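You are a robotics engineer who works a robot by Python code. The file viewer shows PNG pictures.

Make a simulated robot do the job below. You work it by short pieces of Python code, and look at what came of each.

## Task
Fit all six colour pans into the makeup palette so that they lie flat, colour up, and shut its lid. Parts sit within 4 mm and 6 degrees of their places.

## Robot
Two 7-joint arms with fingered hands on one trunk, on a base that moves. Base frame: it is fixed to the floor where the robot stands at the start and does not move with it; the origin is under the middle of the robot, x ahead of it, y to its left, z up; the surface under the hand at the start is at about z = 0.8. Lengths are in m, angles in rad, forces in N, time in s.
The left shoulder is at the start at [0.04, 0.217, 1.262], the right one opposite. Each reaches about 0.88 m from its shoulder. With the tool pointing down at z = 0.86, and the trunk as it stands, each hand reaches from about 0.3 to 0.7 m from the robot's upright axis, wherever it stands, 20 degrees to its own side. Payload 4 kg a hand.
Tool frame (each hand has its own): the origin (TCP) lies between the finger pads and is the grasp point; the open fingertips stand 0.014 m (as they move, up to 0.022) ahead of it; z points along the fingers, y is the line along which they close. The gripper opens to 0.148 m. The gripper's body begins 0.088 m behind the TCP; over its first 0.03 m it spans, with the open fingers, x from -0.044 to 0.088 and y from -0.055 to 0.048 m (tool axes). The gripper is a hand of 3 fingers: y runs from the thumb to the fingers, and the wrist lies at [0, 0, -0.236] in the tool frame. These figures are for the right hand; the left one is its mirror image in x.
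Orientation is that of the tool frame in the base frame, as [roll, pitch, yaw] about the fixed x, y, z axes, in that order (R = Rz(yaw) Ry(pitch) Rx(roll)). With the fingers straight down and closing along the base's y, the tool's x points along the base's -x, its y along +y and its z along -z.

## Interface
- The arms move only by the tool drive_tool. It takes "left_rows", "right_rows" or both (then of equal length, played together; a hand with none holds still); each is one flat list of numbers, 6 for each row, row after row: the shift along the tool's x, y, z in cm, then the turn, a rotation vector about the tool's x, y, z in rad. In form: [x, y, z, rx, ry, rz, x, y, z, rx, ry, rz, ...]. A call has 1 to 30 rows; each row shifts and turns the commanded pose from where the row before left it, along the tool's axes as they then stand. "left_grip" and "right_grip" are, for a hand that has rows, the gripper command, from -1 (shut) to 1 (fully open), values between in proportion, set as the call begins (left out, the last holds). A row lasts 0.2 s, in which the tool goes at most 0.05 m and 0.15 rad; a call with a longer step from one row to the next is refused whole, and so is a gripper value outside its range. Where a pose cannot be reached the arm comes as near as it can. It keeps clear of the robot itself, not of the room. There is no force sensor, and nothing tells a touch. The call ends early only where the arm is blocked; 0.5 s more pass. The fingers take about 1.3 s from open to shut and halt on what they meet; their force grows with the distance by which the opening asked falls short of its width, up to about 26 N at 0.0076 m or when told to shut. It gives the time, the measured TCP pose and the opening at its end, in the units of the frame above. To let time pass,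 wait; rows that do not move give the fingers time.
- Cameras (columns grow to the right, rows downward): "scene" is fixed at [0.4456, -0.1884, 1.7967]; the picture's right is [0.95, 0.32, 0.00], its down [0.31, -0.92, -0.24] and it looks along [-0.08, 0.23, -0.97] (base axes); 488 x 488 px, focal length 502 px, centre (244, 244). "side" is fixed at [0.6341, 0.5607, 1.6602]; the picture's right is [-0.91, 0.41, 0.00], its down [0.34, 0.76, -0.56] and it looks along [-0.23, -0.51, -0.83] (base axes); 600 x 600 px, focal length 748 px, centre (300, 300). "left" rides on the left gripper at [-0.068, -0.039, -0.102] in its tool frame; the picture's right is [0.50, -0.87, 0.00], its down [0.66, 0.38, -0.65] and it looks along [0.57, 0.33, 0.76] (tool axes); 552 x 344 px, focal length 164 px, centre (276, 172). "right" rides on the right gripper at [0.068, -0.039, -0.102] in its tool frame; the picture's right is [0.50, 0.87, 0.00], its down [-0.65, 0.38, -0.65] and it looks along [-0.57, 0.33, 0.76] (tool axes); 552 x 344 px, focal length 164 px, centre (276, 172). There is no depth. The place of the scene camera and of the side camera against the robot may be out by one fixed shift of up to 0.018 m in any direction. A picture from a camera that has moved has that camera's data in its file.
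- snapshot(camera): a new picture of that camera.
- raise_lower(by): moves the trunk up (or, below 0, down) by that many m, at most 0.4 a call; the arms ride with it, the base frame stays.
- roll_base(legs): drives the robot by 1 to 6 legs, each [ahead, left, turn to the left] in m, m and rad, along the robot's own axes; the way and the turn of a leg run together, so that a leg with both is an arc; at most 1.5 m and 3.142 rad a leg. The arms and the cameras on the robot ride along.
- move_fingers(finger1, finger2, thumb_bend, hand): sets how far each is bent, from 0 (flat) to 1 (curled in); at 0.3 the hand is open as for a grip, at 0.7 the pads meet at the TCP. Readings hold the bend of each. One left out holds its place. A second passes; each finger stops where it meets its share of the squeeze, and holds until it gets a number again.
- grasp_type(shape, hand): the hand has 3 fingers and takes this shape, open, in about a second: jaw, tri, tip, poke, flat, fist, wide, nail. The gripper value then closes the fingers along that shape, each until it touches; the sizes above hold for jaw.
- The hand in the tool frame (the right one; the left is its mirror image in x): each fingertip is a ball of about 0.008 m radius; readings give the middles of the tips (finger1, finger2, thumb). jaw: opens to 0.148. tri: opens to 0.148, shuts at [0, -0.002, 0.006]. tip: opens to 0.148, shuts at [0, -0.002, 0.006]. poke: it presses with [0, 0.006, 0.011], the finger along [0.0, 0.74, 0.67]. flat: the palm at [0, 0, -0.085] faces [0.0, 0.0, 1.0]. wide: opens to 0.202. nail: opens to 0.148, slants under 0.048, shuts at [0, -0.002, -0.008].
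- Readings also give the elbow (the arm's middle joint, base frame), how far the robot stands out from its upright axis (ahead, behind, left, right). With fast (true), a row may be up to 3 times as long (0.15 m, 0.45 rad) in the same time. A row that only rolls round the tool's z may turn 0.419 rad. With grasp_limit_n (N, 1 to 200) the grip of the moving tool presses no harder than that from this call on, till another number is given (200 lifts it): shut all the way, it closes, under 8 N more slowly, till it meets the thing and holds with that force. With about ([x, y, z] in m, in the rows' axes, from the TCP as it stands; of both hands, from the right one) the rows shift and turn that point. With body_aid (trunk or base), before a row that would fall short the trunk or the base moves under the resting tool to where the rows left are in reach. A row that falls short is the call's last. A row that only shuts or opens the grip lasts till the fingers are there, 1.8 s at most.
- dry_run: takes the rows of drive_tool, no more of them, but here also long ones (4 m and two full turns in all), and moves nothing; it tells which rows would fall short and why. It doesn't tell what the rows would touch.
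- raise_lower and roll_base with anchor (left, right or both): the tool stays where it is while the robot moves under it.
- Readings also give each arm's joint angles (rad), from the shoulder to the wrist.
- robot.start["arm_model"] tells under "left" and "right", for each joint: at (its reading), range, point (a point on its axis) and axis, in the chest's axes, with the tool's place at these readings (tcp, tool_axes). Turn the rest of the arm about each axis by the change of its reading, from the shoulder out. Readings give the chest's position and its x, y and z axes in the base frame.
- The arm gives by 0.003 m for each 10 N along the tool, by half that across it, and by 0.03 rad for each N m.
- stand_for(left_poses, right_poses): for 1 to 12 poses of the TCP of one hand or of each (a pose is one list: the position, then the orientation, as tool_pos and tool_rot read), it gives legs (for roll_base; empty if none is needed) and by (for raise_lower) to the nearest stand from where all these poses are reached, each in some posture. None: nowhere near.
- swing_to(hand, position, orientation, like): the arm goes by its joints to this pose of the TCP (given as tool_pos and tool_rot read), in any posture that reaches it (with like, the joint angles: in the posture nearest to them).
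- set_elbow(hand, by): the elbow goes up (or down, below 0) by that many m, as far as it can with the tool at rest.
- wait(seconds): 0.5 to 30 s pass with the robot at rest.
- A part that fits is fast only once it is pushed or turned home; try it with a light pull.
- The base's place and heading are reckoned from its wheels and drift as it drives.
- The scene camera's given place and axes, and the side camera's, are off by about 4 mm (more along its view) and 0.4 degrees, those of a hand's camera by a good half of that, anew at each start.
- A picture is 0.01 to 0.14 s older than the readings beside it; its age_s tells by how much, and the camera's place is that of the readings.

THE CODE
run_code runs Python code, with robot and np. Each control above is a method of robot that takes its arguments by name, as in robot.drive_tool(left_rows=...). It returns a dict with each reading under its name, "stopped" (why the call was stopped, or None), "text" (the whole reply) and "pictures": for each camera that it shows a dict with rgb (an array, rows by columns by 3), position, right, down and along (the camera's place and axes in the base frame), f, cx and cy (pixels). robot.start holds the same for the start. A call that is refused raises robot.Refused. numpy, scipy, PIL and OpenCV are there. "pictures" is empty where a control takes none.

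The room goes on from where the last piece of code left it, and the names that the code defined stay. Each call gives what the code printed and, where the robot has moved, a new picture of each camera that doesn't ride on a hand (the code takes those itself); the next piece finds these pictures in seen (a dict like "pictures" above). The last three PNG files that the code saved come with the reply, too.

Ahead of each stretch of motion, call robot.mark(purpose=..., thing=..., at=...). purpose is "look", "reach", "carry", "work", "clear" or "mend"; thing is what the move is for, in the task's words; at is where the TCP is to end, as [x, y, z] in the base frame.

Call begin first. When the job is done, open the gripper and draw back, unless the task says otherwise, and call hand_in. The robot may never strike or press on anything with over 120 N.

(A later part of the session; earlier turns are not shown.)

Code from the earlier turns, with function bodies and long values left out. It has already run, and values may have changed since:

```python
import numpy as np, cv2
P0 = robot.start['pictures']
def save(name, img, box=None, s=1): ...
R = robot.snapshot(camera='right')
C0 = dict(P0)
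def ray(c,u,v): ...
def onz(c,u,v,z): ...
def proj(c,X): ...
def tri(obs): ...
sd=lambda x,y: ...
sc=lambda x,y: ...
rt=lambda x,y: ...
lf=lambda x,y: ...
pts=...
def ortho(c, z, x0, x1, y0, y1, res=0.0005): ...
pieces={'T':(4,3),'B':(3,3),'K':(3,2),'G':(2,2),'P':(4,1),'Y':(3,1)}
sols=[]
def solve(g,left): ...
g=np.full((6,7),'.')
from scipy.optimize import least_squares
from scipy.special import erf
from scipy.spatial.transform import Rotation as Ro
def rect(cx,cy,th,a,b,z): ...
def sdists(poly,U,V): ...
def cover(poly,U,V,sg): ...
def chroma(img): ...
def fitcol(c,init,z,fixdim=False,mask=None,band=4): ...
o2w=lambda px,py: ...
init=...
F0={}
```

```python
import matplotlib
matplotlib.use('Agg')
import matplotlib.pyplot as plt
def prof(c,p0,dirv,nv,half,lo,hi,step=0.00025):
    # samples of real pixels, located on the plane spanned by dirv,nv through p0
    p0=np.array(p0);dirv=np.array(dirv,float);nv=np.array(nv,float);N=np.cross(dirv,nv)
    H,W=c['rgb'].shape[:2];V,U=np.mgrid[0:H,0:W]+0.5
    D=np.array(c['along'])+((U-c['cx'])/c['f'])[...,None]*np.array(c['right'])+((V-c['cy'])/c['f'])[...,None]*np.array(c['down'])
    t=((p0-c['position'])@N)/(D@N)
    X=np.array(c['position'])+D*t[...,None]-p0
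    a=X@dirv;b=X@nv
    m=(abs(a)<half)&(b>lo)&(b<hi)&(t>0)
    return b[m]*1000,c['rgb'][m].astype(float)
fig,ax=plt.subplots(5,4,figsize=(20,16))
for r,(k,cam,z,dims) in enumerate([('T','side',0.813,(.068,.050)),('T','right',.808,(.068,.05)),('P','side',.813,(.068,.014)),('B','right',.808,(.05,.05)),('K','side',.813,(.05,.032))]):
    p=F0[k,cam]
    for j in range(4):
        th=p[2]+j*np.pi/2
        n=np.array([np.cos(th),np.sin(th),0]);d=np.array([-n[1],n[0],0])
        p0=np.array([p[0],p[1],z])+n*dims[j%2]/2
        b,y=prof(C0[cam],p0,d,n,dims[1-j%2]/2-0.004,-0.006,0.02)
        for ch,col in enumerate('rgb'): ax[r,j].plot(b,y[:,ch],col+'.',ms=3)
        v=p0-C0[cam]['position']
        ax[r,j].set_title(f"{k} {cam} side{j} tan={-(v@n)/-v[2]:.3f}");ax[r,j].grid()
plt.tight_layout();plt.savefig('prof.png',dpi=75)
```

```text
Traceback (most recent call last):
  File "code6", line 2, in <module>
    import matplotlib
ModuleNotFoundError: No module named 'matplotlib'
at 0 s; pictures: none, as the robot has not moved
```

```python
def prof(c,p0,dirv,nv,half,lo,hi):
    p0=np.array(p0);dirv=np.array(dirv,float);nv=np.array(nv,float);N=np.cross(dirv,nv)
    H,W=c['rgb'].shape[:2];V,U=np.mgrid[0:H,0:W]+0.5
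    D=np.array(c['along'])+((U-c['cx'])/c['f'])[...,None]*np.array(c['right'])+((V-c['cy'])/c['f'])[...,None]*np.array(c['down'])
    t=((p0-c['position'])@N)/(D@N)
    X=np.array(c['position'])+D*t[...,None]-p0
    a=X@dirv;b=X@nv
    m=(abs(a)<half)&(b>lo)&(b<hi)&(t>0)
    return b[m]*1000,c['rgb'][m].astype(float)
def panel(b,y,title,lo,hi,W=380,H=240):
    im=np.full((H,W,3),255,np.uint8)
    for x in range(int(np.ceil(lo)),int(hi)+1):
        u=int((x-lo)/(hi-lo)*W)
        cv2.line(im,(u,15),(u,H-14),(150,150,150) if x%5==0 else (228,228,228),1)
        if x%5==0: cv2.putText(im,str(x),(u-6,H-2),0,0.4,(0,0,0),1)
    for ch,col in enumerate([(220,0,0),(0,160,0),(0,0,255)]):
        for bb,yy in zip(b,y[:,ch]): cv2.circle(im,(int((bb-lo)/(hi-lo)*W),int(H-15-yy/255*(H-32))),1,col,-1)
    cv2.putText(im,title,(3,11),0,0.42,(0,0,0),1);im[:,-1]=0
    return im
rows=[]
for r,(k,cam,z,dims) in enumerate([('T','side',0.813,(.068,.050)),('T','right',.808,(.068,.05)),('P','side',.813,(.068,.014)),('B','right',.808,(.05,.05)),('K','side',.813,(.05,.032))]):
    p=F0[k,cam];row=[]
    for j in range(4):
        th=p[2]+j*np.pi/2
        n=np.array([np.cos(th),np.sin(th),0]);d=np.array([-n[1],n[0],0])
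        p0=np.array([p[0],p[1],z])+n*dims[j%2]/2
        b,y=prof(C0[cam],p0,d,n,dims[1-j%2]/2-0.004,-0.005,0.018)
        v=p0-C0[cam]['position']
        row.append(panel(b,y,f"{k} {cam} side{j} tan={-(v@n)/-v[2]:.3f}",-5,18))
    rows.append(np.hstack(row))
save('prof.png',np.vstack(rows))
```

```text
at 0 s; pictures: prof.png
```

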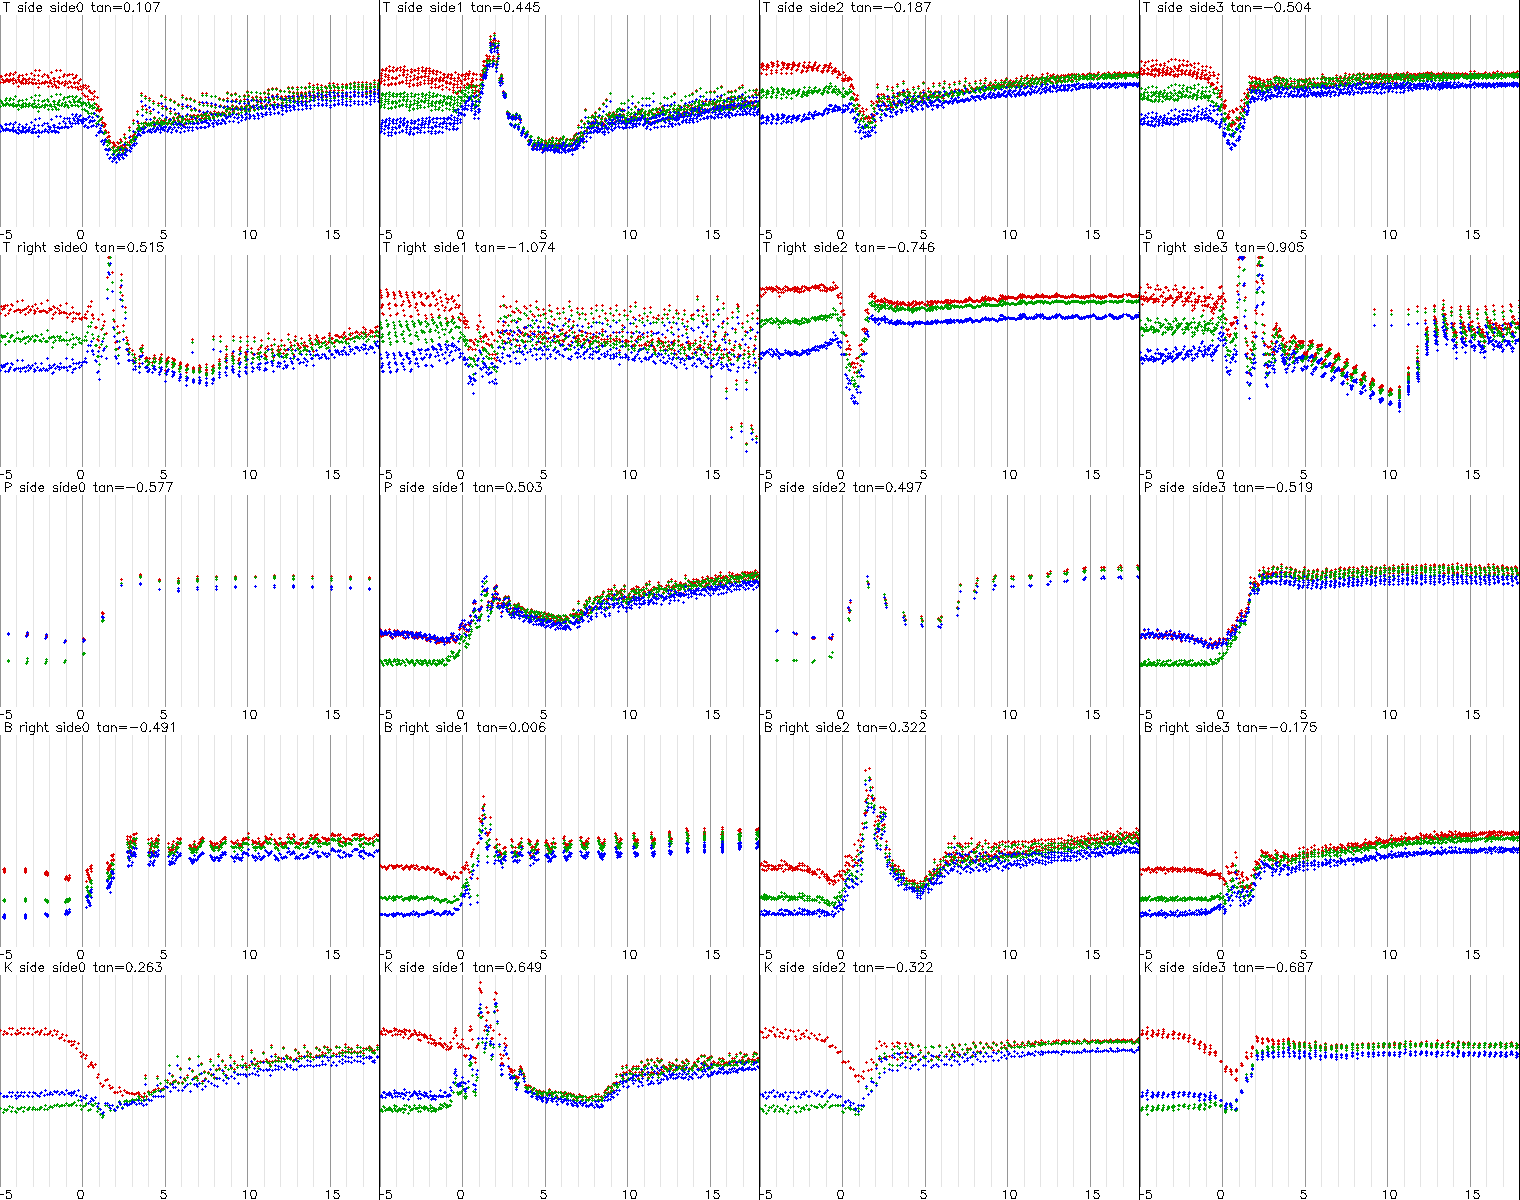

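```python
rows=[]
for cam,z,cen in [('side',0.810,(0.4655,0.322)),('scene',0.810,(0.470,0.3225)),('left',.805,(0.471,0.317)),('right',.805,(0.471,0.317))]:
    row=[]
    for j in range(4):
        th=np.radians(-1.8)+j*np.pi/2
        n=np.array([np.cos(th),np.sin(th),0]);d=np.array([-n[1],n[0],0])
        dims=(.108,.126)
        p0=np.array([cen[0],cen[1],z])+n*dims[j%2]/2
        if j==0: p0=p0+d*0.035; half=.02
        else: half=.03
        b,y=prof(C0[cam],p0,d,n,half,-0.01,0.018)
        v=p0-C0[cam]['position']
        row.append(panel(b,y*1.5,f"{cam} side{j} tan={-(v@n)/-v[2]:.3f}",-10,18))
    rows.append(np.hstack(row))
save('prof.png',np.vstack(rows))
save('o1.png',np.hstack([ortho(C0['side'],0.81,0.39,0.56,0.235,0.405,0.00025),ortho(C0['left'],0.805,0.39,0.56,0.235,0.405,0.00025)]))
save('o2.png',np.hstack([ortho(C0['scene'],0.81,0.39,0.56,0.235,0.405,0.00025),ortho(C0['right'],0.805,0.39,0.56,0.235,0.405,0.00025)]))
```

```text
at 0 s; pictures: prof.png, o1.png, o2.png
```

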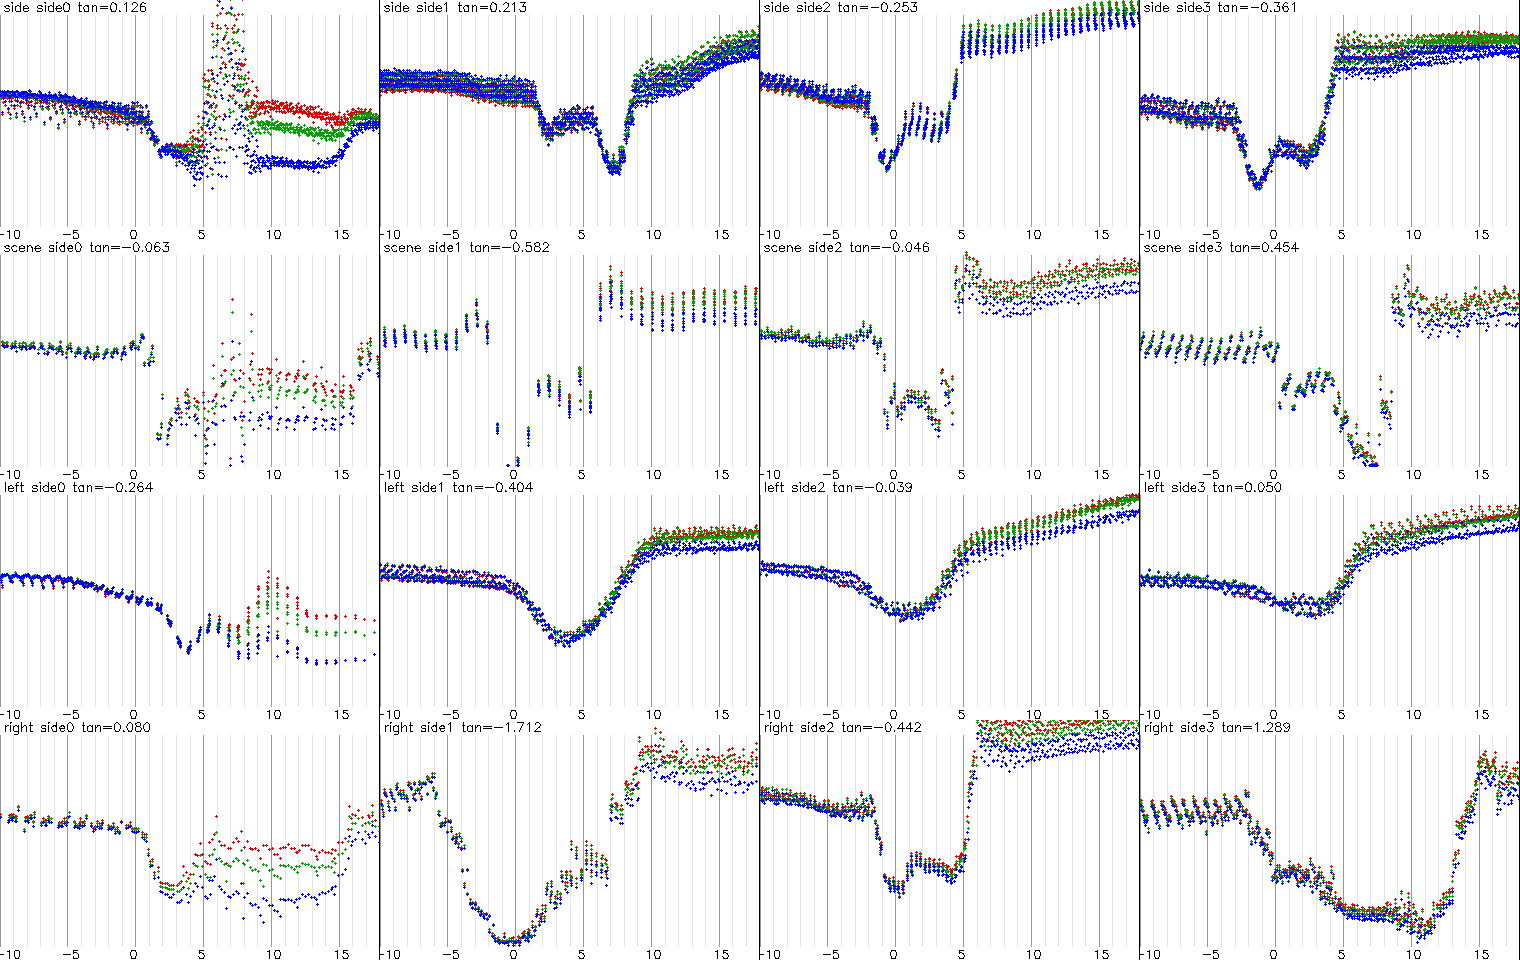

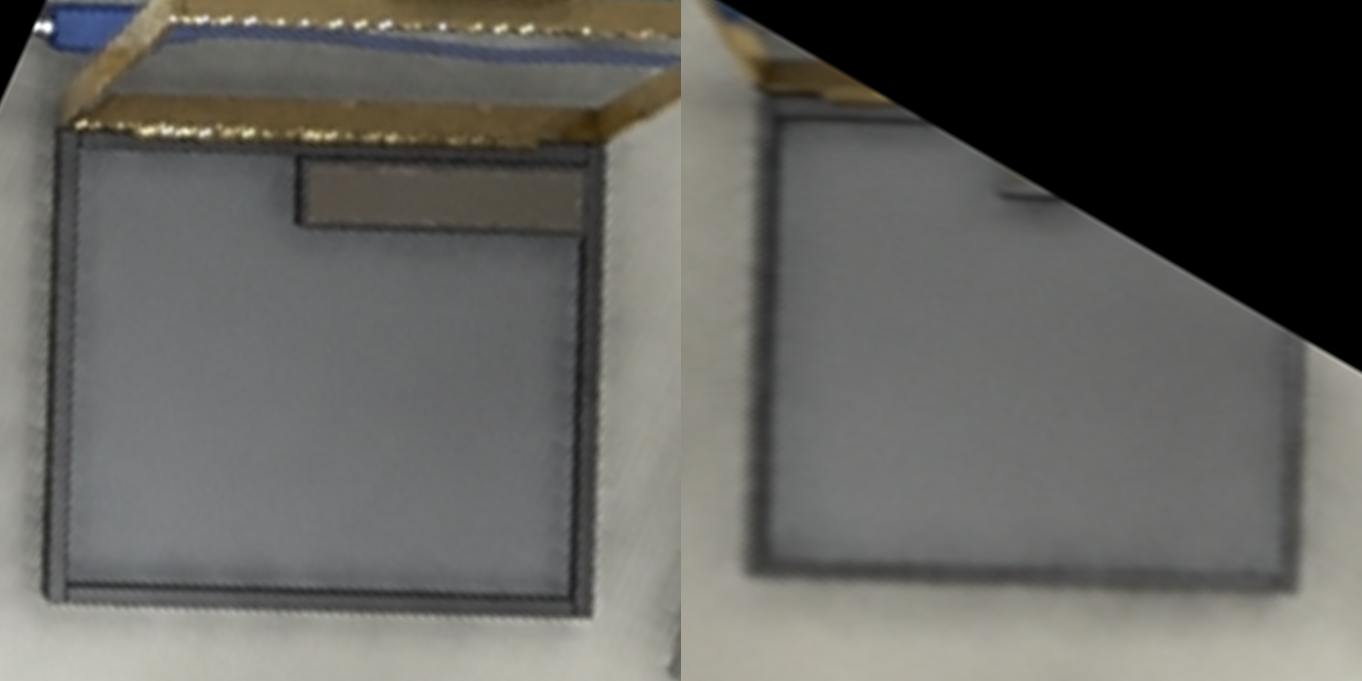

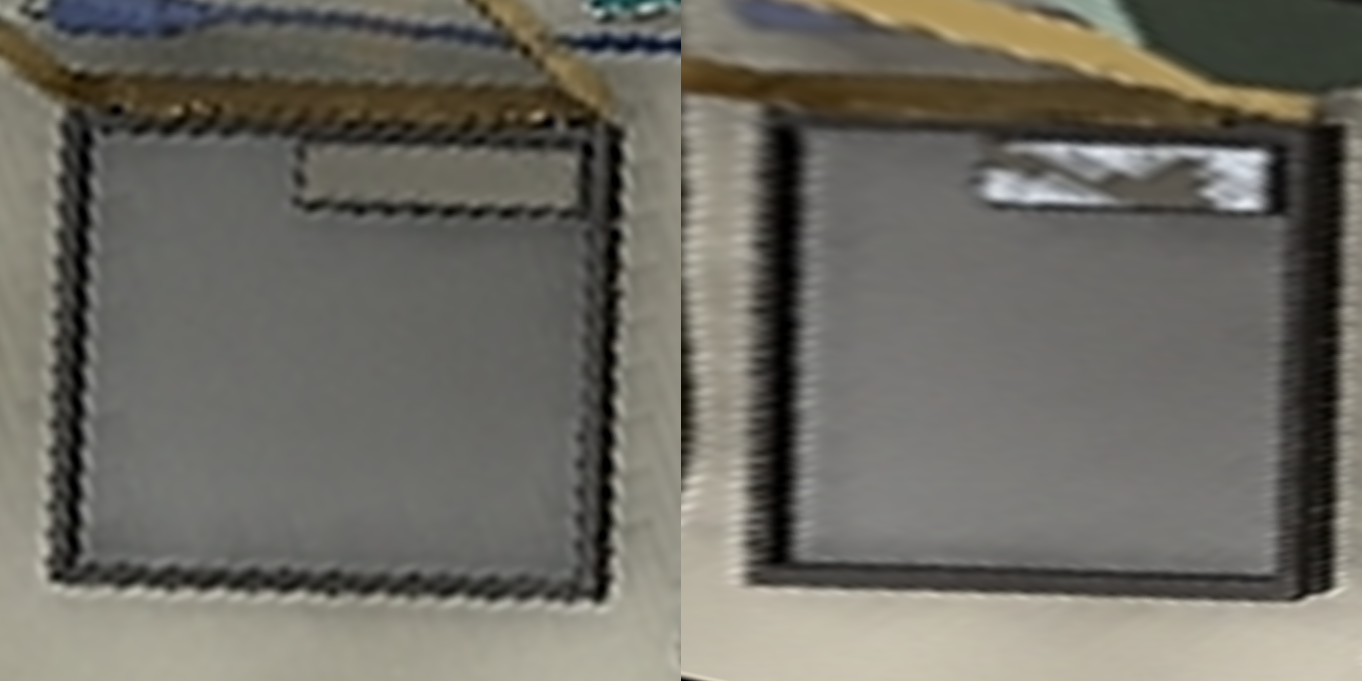

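```python
save('side_rh.png', P0['side']['rgb'], (0,40,200,260), 6)
for name,(u,v) in {'thr1':(120,35),'thr2':(285,88),'post':(95,50),'wallR':(150,420)}.items():
    print(name,onz(C0['scene'],u,v,0.0))
for name,(u,v) in {'thr':(430,243),'thr2':(527,366),'corner':(610,440)}.items():
    print(name,onz(C0['left'],u/2,v/2,0.0))
# tall things
sd0=lambda x,y:(C0['side'],x,y); sc0=lambda x,y:(C0['scene'],x,y); rt0=lambda x,y:(C0['right'],x/2,y/2)
print('pink stick top',tri([sd0(89,262),rt0(659,448)]))
print('pink knob',tri([sd0(148,343),sc0(377,266),rt0(698,325)]))
print('brush top',tri([sd0(132,184),rt0(395,10)]))
print('liner top',tri([sd0(191.5,215),sc0(278,352)]))
print('tube top',tri([sd0(261,202),sc0(231,325)]))
print('lipstick top',tri([sd0(161,542),sc0(430,178)]))
print('lamp',tri([sd0(58,478),sc0(484,188)]))
save('scene_all.png', P0['scene']['rgb'], None, 2.5)
```

```text
thr1 [-0.4687  0.9152  0.    ]
thr2 [0.2493 0.9008 0.    ]
post [-0.5388  0.8169 -0.    ]
wallR [ 0.1966 -0.4471  0.    ]
thr [0.2131 0.8819 0.    ]
thr2 [-0.5018  0.9184  0.    ]
corner [-1.3077  0.8222  0.    ]
pink stick top (array([0.6474, 0.0079, 0.9969]), [0.0038, 0.0038])
pink knob (array([0.6176, 0.0644, 0.8817]), [0.0044, 0.0043, 0.0045])
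brush top (array([ 0.5553, -0.2101,  0.8661]), [0.0022, 0.0022])
liner top (array([ 0.4931, -0.1373,  0.8459]), [0.0018, 0.0018])
tube top (array([ 0.3942, -0.1184,  0.8472]), [0.0021, 0.0021])
lipstick top (array([0.6772, 0.2865, 0.8503]), [0.0023, 0.0023])
lamp (array([0.7395, 0.2334, 0.9795]), [0.0008, 0.0008])
at 0 s; pictures: side_rh.png, scene_all.png
```

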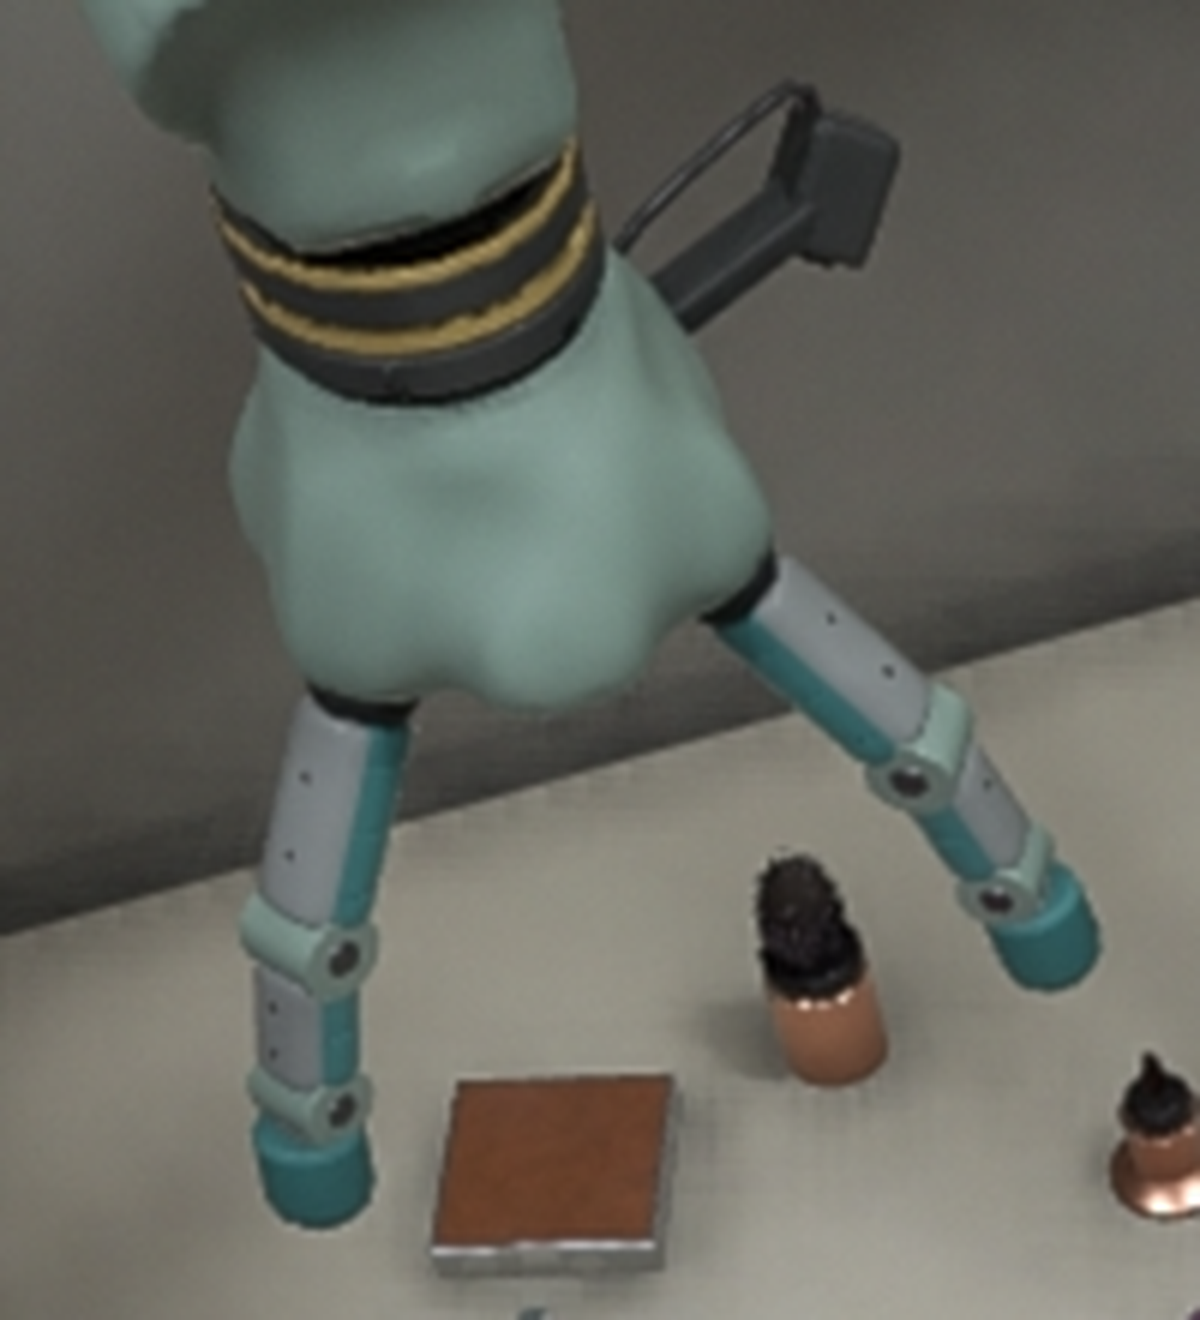

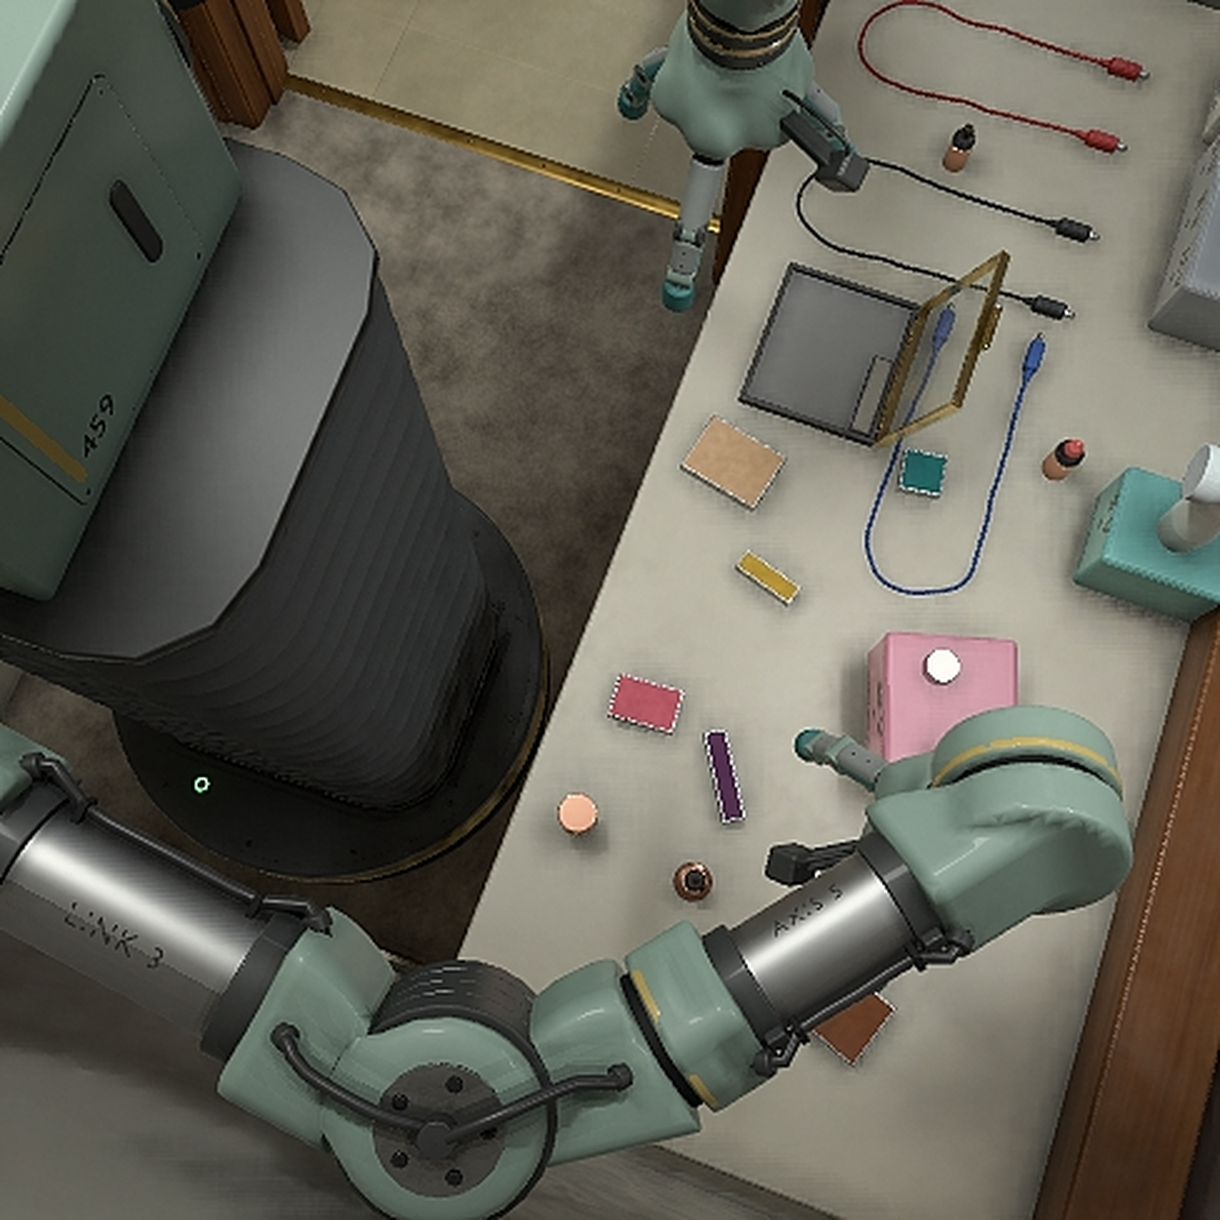

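```python
S=robot.start
def Rm(rpy): return Ro.from_euler('xyz',rpy).as_matrix()
Rt=Rm(S['right_tool_rot']);pt=np.array(S['right_tool_pos'])
def totool(c,p,R):
    d=dict(c);d['position']=R.T@(np.array(c['position'])-p)
    for k in('right','down','along'): d[k]=R.T@np.array(c[k])
    return d
ct=totool(C0['right'],pt,Rt);print({k:ct[k] for k in('position','right','down','along')})
sideC=dict(C0['side']);sideC['position']=np.array(sideC['position'])+np.array([.004,-.005,-.005])
st=totool(sideC,pt,Rt)
def onplane(c,u,v,n,d0):
    p,d=ray(c,u,v);t=(d0-p@n)/(d@n);return p+t*d
e1=np.array([np.cos(np.pi/6),np.sin(np.pi/6),0]);n1=np.array([e1[1],-e1[0],0])
e2=np.array([-e1[0],e1[1],0]);n2=np.array([e2[1],-e2[0],0])
for nm,(u,v),w in [('mid',(813,315),.011),('dist',(790,230),.010)]:
    X=onplane(ct,u/2,v/2,n1,w);print('handcam f1',nm,X@e1,X[2])
for nm,(u,v),w in [('mid',(907,779),-.011),('dist',(995,901),-.010),('base',(740,585),0)]:
    X=onplane(st,u/6,40+v/6,n1,w);print('side f1',nm,X@e1,X[2])
for nm,(u,v),w in [('mid',(342,960),.011),('dist',(342,1110),.010),('base',(362,700),0)]:
    X=onplane(st,u/6,40+v/6,n2,w);print('side f2',nm,X@e2,X[2])
print('tips in side zoom',(proj(st,np.array(S['right_fingertips']))-[0,40])*6)
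print('tips in hand cam x2',proj(ct,np.array(S['right_fingertips']))*2)
# wall corner
for u,v in [(0,435),(170,322)]:
    p,d=ray(C0['right'],u/2,v/2);print('corner', p+d*(0.85-p[0])/d[0])
print('rail',tri([rt0(220,240),sc0(470,488)]))
print(onz(C0['right'],110,120,0.797),onz(C0['right'],106,0,0.797))
save('rh_tip.png',C0['right']['rgb'],(350,80,450,200),8)
```

```text
{'position': array([ 0.0678, -0.04  , -0.1027]), 'right': array([ 0.5002,  0.8659, -0.0008]), 'down': array([-0.6543,  0.3774, -0.6554]), 'along': array([-0.5672,  0.3283,  0.7553])}
handcam f1 mid 0.06376868136188217 -0.05115805944370005
handcam f1 dist 0.07471820220651483 -0.02088346107684763
side f1 mid 0.06677481839245919 -0.04352162144624838
side f1 dist 0.0781625039279039 -0.010197962716110731
side f1 base 0.039609713245470725 -0.07936140578191342
side f2 mid 0.06946000363882072 -0.04386068297864931
side f2 dist 0.08043990721974498 -0.011534704181910271
side f2 base 0.04086836458128451 -0.07957917100135803
tips in side zoom [[1038.2816  924.1349]
 [ 323.662  1151.7238]
 [ 521.0794  611.7803]]
tips in hand cam x2 [[771.9696 212.3581]
 [553.9275 432.6346]
 [332.6704 211.2292]]
corner [ 0.85   -0.3358  0.9885]
corner [ 0.85   -0.3343  0.8739]
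rail (array([ 0.819 , -0.2821,  0.859 ]), [0.0619, 0.0619])
[ 0.8085 -0.3447  0.797 ] [ 0.6186 -0.3375  0.797 ]
at 0 s; pictures: rh_tip.png
```

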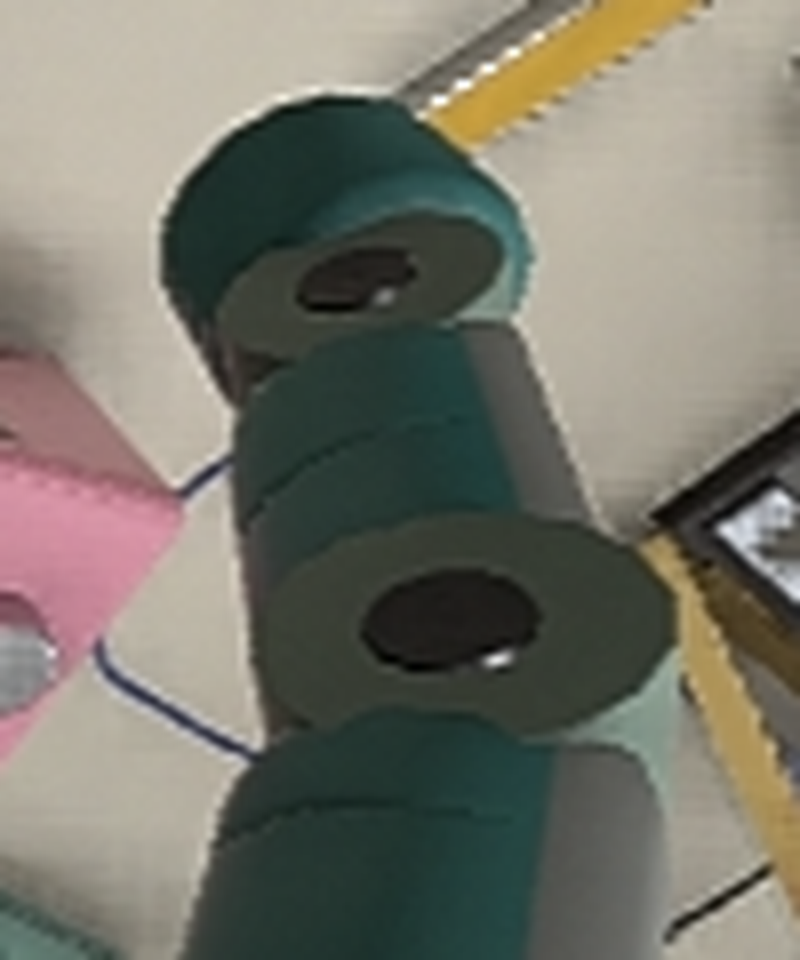

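```python
LOG=[]
def snap(tag,cam='right'):
    r=robot.snapshot(camera=cam)
    c=dict(r['pictures'][cam]); c['tag']=tag
    c['tp']=np.array(r.get('right_tool_pos',ST['right_tool_pos'])); c['tR']=Rm(r.get('right_tool_rot',ST['right_tool_rot']))
    c['tips']=np.array(r.get('right_fingertips',ST['right_fingertips']))
    LOG.append(c); return c
ST=S
c_start=dict(C0['right']);c_start.update(tag='start',tp=pt,tR=Rt,tips=np.array(S['right_fingertips']))
def show(r):
    global ST
    ST=r
    R=Rm(r['right_tool_rot'])
    print('t',r['clock'],'stopped',r['stopped'],'pos',np.array(r['right_tool_pos']),'psi %.2f'%np.degrees(np.arctan2(R[1,1],R[0,1])),'z axis',R[:,2])
    t=np.array(r['right_fingertips'])
    print('  bend',r['right_bend'],'gap',r['right_finger_gap'],'rho',np.hypot(t[:,0],t[:,1])*1000,'z',t[:,2]*1000)
    print('  q',r['right_joint angles'],'elbow',r['right_elbow'],'chest z',r['chest position'][2])
robot.mark(purpose='reach',thing='brown colour pan',at=[0.644,-0.179,0.82])
r=robot.roll_base(legs=[[0.035,0.148,0.5]],anchor='right')
print(r['text']);show(r)
c=snap('afterbase')
print(totool(c,c['tp'],c['tR'])['position'])
save('h.png',c['rgb'],s=2)
```

```text
clock: 2.9
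left_tool_pos: [0.3516, 0.3004, 1.0597]
left_tool_rot: [-3.14, -0.001, -3.103]
left_finger_gap: 0.1479
left_shape: jaw
left_bend: [0.3, 0.3, 0.3]
left_fingertips: [[-0.0711, 0.0404, 0.0061], [0.0706, 0.0406, 0.0063], [-0.0003, -0.0825, 0.0059]]
left_joint angles: [1.415, 1.07, -1.23, 2.323, -2.271, 2.21, -1.105]
left_elbow: [0.2196, 0.5451, 1.2418]
right_tool_pos: [0.602, -0.0924, 0.9997]
right_tool_rot: [-3.14, -0.001, -3.139]
right_finger_gap: 0.1483
right_shape: jaw
right_bend: [0.3, 0.3, 0.3]
right_fingertips: [[0.0711, 0.0414, 0.0067], [-0.0711, 0.0416, 0.0057], [0.0007, -0.0825, 0.0049]]
right_joint angles: [1.412, 0.358, -1.339, 1.251, -2.478, 2.082, 1.761]
right_elbow: [0.4029, -0.2866, 1.214]
trunk travel left (down, up): [-0.432, 0.074]
robot x, y, heading: [0.0069, 0.0085, 0.036]
stands out: [0.68, 0.276, 0.593, 0.392]
chest position: [0.0079, 0.0131, 1.2611]
chest axes: [[0.9993, 0.0375, -0.0046], [-0.0376, 0.9993, -0.001], [0.0046, 0.0011, 1.0]]
stopped in leg 1: the robot was blocked (the scanner: something stands in an arm's way); the commanded pose is now the measured one
t 2.9 stopped stopped in leg 1: the robot was blocked (the scanner: something stands in an arm's way); the commanded pose is now the measured one pos [ 0.602  -0.0924  0.9997] psi 90.15 z axis [-0.001  -0.0016 -1.    ]
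  bend [0.3, 0.3, 0.3] gap 0.1483 rho [82.275  82.3758 82.503 ] z [6.7 5.7 4.9]
  q [1.412, 0.358, -1.339, 1.251, -2.478, 2.082, 1.761] elbow [0.4029, -0.2866, 1.214] chest z 1.2611
[ 0.0673 -0.0398 -0.1027]
at 3 s; pictures: scene, side, h.png
```

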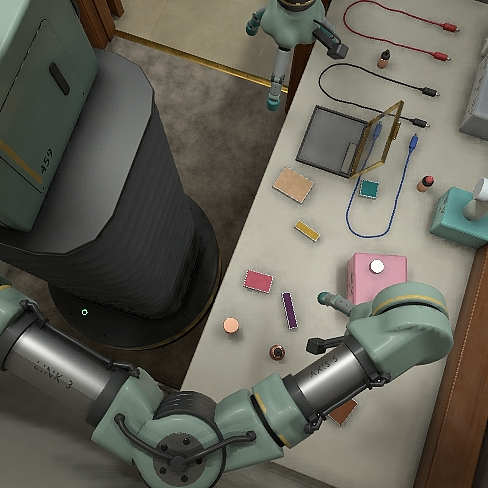

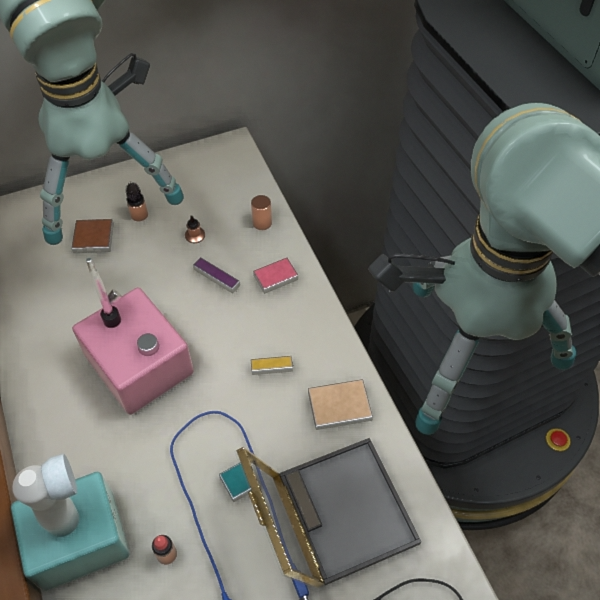

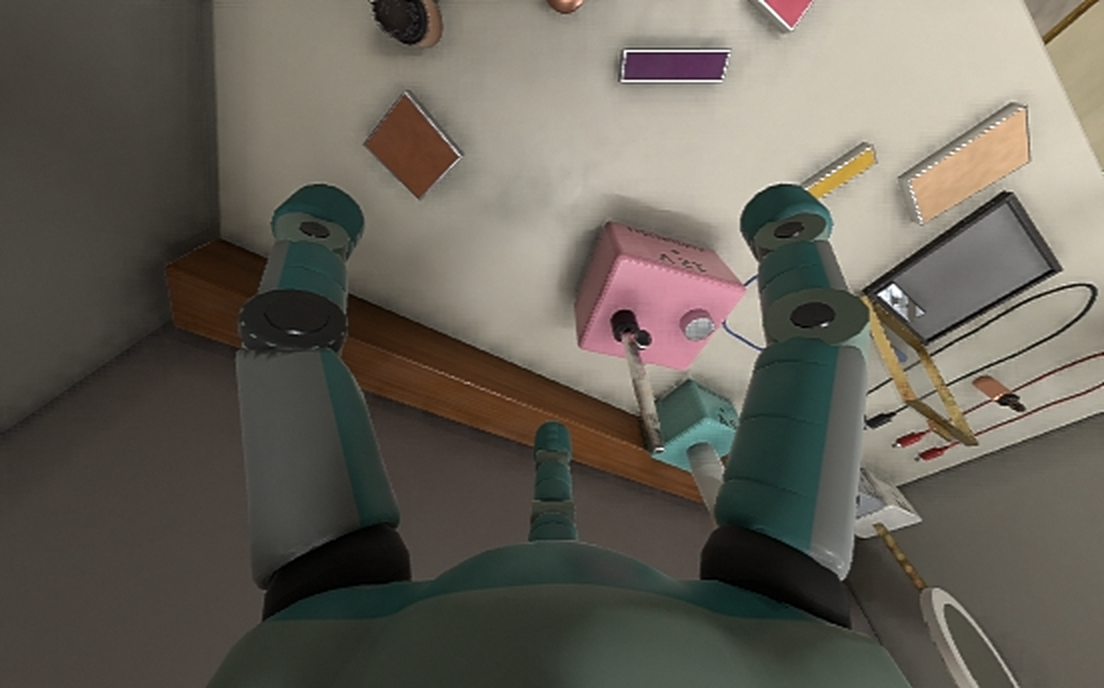

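```python
from scipy.interpolate import PchipInterpolator, CubicSpline
from scipy.spatial.transform import Slerp
def Rpsi(deg,tilt=None):
    a=np.radians(deg);y=np.array([np.cos(a),np.sin(a),0]);z=np.array([0,0,-1.]);R=np.stack([np.cross(y,z),y,z],1)
    if tilt is not None: R=Ro.from_rotvec(tilt).as_matrix()@R
    return R
def mkrows(p0,R0,ways,vmax=0.04,wmax=0.14,nmin=2):
    # ways: list of (pos,R); smooth path through them, eased at both ends
    P=np.array([p0]+[w[0] for w in ways],float);Rs=[R0]+[w[1] for w in ways]
    rv=[Ro.from_matrix(Rs[i].T@Rs[i+1]).as_rotvec() for i in range(len(ways))]
    cost=np.array([max(np.linalg.norm(P[i+1]-P[i])/vmax,np.linalg.norm(rv[i])/wmax,1e-3)/(ways[i][2] if len(ways[i])>2 else 1) for i in range(len(ways))])
    s=np.r_[0,np.cumsum(cost)]
    f=PchipInterpolator(s,P) if len(P)>2 else (lambda t:P[0]+np.outer(t/s[-1],P[1]-P[0]))
    sl=Slerp(s,Ro.from_matrix(np.array(Rs)))
    n=max(nmin,int(np.ceil(s[-1]))+1)
    while True:
        w=np.ones(n)
        if n>=4: w[0]=w[-1]=0.5
        t=np.clip(np.r_[0,np.cumsum(w)]/w.sum()*s[-1],0,s[-1])
        pp=f(t);RR=sl(t).as_matrix();rows=[]
        for i in range(n):
            rows.append(np.r_[RR[i].T@(pp[i+1]-pp[i])*100,Ro.from_matrix(RR[i].T@RR[i+1]).as_rotvec()])
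        rows=np.array(rows)
        if np.linalg.norm(rows[:,:3],axis=1).max()<4.9 and np.linalg.norm(rows[:,3:],axis=1).max()<0.148: break
        n+=1
    return rows,pp,RR
def cur(): return np.array(ST['right_tool_pos']),Rm(ST['right_tool_rot'])
CMD=list(cur())
def go(ways,grip=None,dry=False,**kw):
    opt={k:kw.pop(k) for k in('vmax','wmax','nmin') if k in kw}
    rows,pp,RR=mkrows(CMD[0],CMD[1],ways,**opt)
    fl=[float(x) for x in rows.ravel()]
    if dry:
        r=robot.dry_run(right_rows=fl);print(len(rows),'rows',r['text']);return pp,RR
    if grip is not None: kw['right_grip']=float(grip)
    r=robot.drive_tool(right_rows=fl,**kw);show(r)
    if r['stopped']: CMD[:]=cur();print(r['text'])
    else: CMD[:]=[pp[-1],RR[-1]]
    p,R=cur();print('  rows',len(rows),'err mm',(p-CMD[0])*1000,'rot deg',np.degrees(Ro.from_matrix(R@CMD[1].T).as_rotvec()))
    return r
cB=LOG[-1]
for k,i in [('B',(0.636,-0.2008,-0.377,.05,.05)),('P',(0.4943,-0.0587,-1.044,.068,.014)),('T',(0.4221,0.1949,-.236,.068,.05))]:
    print(k,fitcol(cB,i,0.808))
go([([0.644,-0.179,0.87],Rpsi(68.5)),([0.644,-0.179,0.818],Rpsi(68.5))],dry=True);
```

```text
B (array([ 0.6367, -0.2005, -0.3705,  0.0502,  0.0502,  0.982 ]), np.float64(2.0460178927301036))
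P (array([ 0.4946, -0.0588, -1.0394,  0.0675,  0.0138,  1.0478]), np.float64(3.10293873941983))
T (array([ 0.4217,  0.1942, -0.2337,  0.0688,  0.0504,  0.9862]), np.float64(2.6863039316160777))
7 rows every row is in reach
right fingertips at the last pose, as now bent (base frame): [[0.593, -0.116, 0.814], [0.725, -0.167, 0.814], [0.614, -0.256, 0.814]]
at 3 s; pictures: scene, side
```

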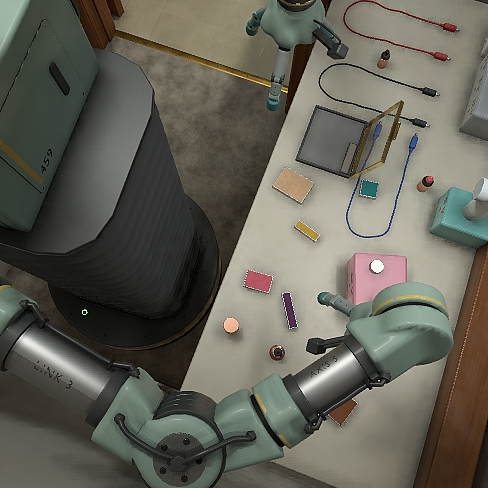

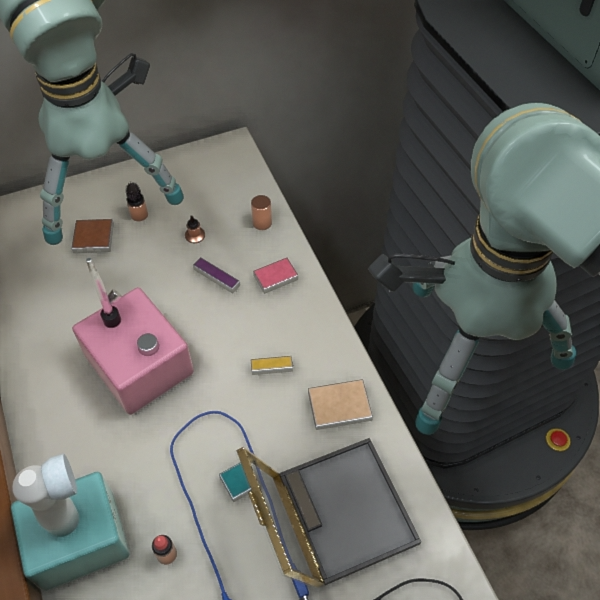

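```python
def gval(rho): return 2*(2*(rho-0.008))/0.148-1
robot.mark(purpose='reach',thing='brown colour pan',at=[0.643,-0.1735,0.819])
go([([0.641,-0.168,0.905],Rpsi(69.5)),([0.6429,-0.1735,0.85],Rpsi(68.8))],grip=gval(0.067),grasp_limit_n=7)
c=snap('B_hover')
save('h.png',c['rgb'],s=2)
```

```text
t 5.7 stopped None pos [ 0.6445 -0.1764  0.8529] psi 68.88 z axis [ 0.0024  0.0008 -1.    ]
  bend [0.38, 0.38, 0.39] gap 0.1171 rho [66.7083 66.4561 67.7003] z [5.8 5.3 5.8]
  q [1.183, 0.342, -1.279, 0.843, -2.473, 1.724, 1.918] elbow [0.3838, -0.2878, 1.1392] chest z 1.2626
  rows 6 err mm [ 1.6 -2.9  2.9] rot deg [ 0.0437 -0.1398  0.0813]
at 6 s; pictures: scene, side, h.png
```

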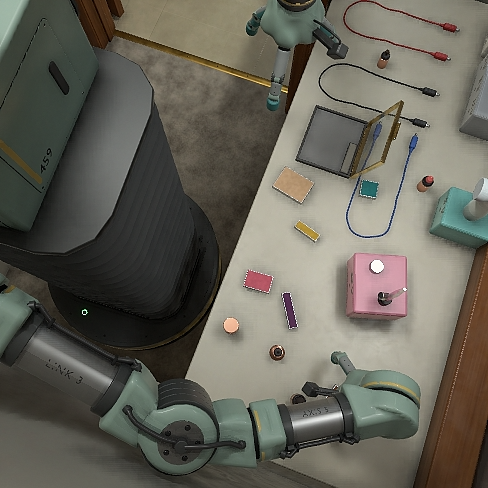

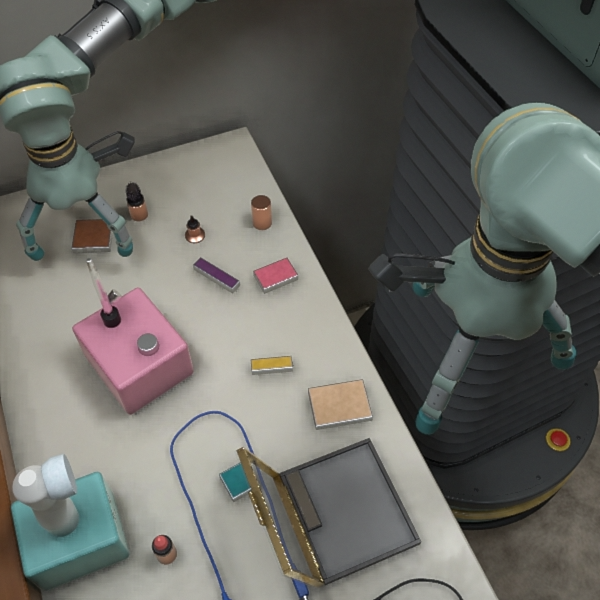

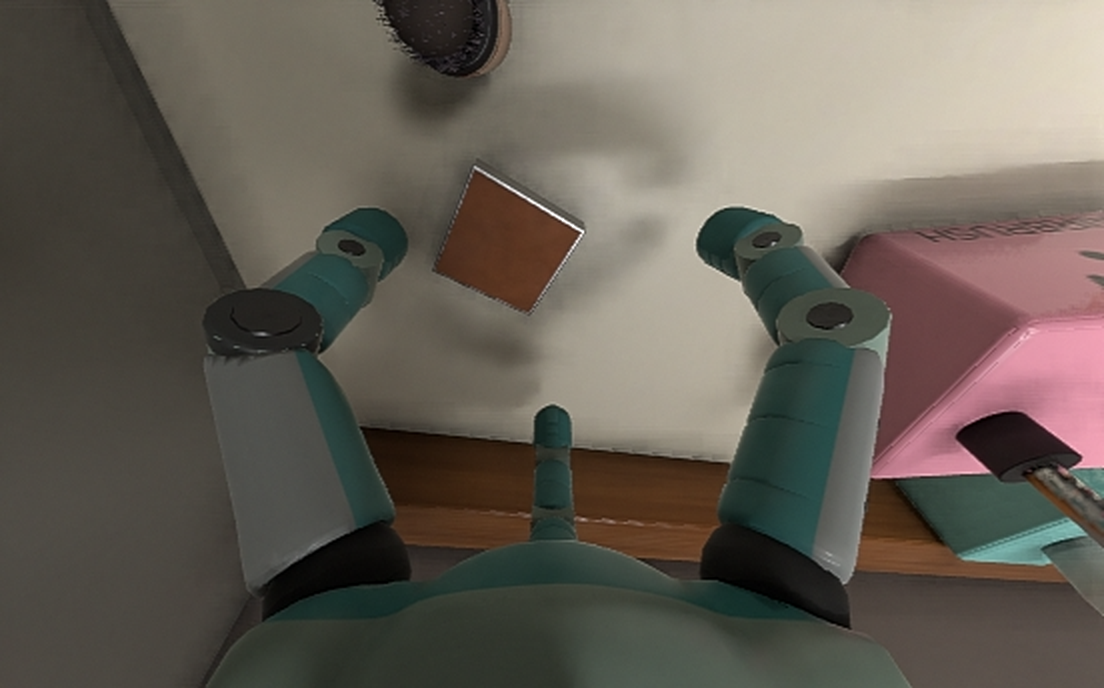

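```python
print(ST['text'])
r=robot.snapshot(camera='right');print([k for k in r.keys()], r['text'])
c2=dict(r['pictures']['right']);print(c2['position'],c['position'],c['tp'])
print(totool(c,c['tp'],c['tR']))if 0 else None
print({k:v for k,v in totool(c,c['tp'],c['tR']).items() if k in('position','right','down','along')})
for cc in (c,c2):
  for z in (0.806,0.808,0.810):
    print(z,fitcol(cc,(0.6367,-0.2005,-.37,.05,.05),z))
ct=totool(c,c['tp'],c['tR'])
for nm,(u,v),w in [('mid',(829,315),.0095),('dist',(766,240),.0085)]:
    X=onplane(ct,u/2,v/2,n1,w);print('handcam f1',nm,X@e1,X[2])
save('h.png',c2['rgb'],(180,60,420,180),6)
```

```text
clock: 5.7
left_tool_pos: [0.3515, 0.3003, 1.0598]
left_tool_rot: [-3.14, -0.001, -3.103]
left_finger_gap: 0.1479
left_shape: jaw
left_bend: [0.3, 0.3, 0.3]
left_fingertips: [[-0.0711, 0.0404, 0.0061], [0.0706, 0.0406, 0.0063], [-0.0003, -0.0825, 0.0059]]
left_joint angles: [1.412, 1.07, -1.232, 2.323, -2.272, 2.206, -1.103]
left_elbow: [0.2235, 0.5441, 1.2416]
right_tool_pos: [0.6445, -0.1764, 0.8529]
right_tool_rot: [3.14, 0.002, 2.773]
right_finger_gap: 0.1171
right_shape: jaw
right_bend: [0.38, 0.38, 0.39]
right_fingertips: [[0.0582, 0.0326, 0.0058], [-0.0571, 0.034, 0.0053], [-0.0002, -0.0677, 0.0058]]
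right_joint angles: [1.183, 0.342, -1.279, 0.843, -2.473, 1.724, 1.918]
right_elbow: [0.3838, -0.2878, 1.1392]
right joints allow a turn about the tool's z of: [1.222, -5.061]
trunk travel left (down, up): [-0.432, 0.074]
robot x, y, heading: [0.007, 0.0085, 0.036]
stands out: [0.716, 0.276, 0.593, 0.386]
chest position: [0.0078, 0.0111, 1.2626]
chest axes: [[0.9993, 0.0376, -0.0046], [-0.0376, 0.9993, -0.0008], [0.0046, 0.001, 1.0]]
['stopped', 'text', 'taken', 'pictures'] taken
[ 0.5639 -0.1896  0.9539] [ 0.5639 -0.1896  0.9539] [ 0.6445 -0.1764  0.8529]
{'position': array([ 0.0702, -0.0412, -0.1012]), 'right': array([ 0.502 ,  0.8649, -0.0019]), 'down': array([-0.6545,  0.3784, -0.6545]), 'along': array([-0.5653,  0.3298,  0.7561])}
0.806 (array([ 0.6368, -0.2003, -0.3699,  0.052 ,  0.0515,  0.9724]), np.float64(2.818708169981128))
0.808 (array([ 0.6358, -0.2001, -0.3699,  0.0513,  0.0508,  0.9724]), np.float64(2.8187050874170634))
0.81 (array([ 0.6348, -0.2   , -0.3699,  0.0506,  0.0501,  0.9724]), np.float64(2.818705112218249))
0.806 (array([ 0.6368, -0.2003, -0.3694,  0.052 ,  0.0515,  0.9755]), np.float64(2.764313322590768))
0.808 (array([ 0.6358, -0.2001, -0.3694,  0.0513,  0.0508,  0.9755]), np.float64(2.764312442205867))
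0.81 (array([ 0.6348, -0.2   , -0.3694,  0.0506,  0.0501,  0.9752]), np.float64(2.7639804938517236))
handcam f1 mid 0.0692656239573998 -0.04773022809246171
handcam f1 dist 0.07301657444664413 -0.013769450802818273
at 6 s; pictures: h.png
```

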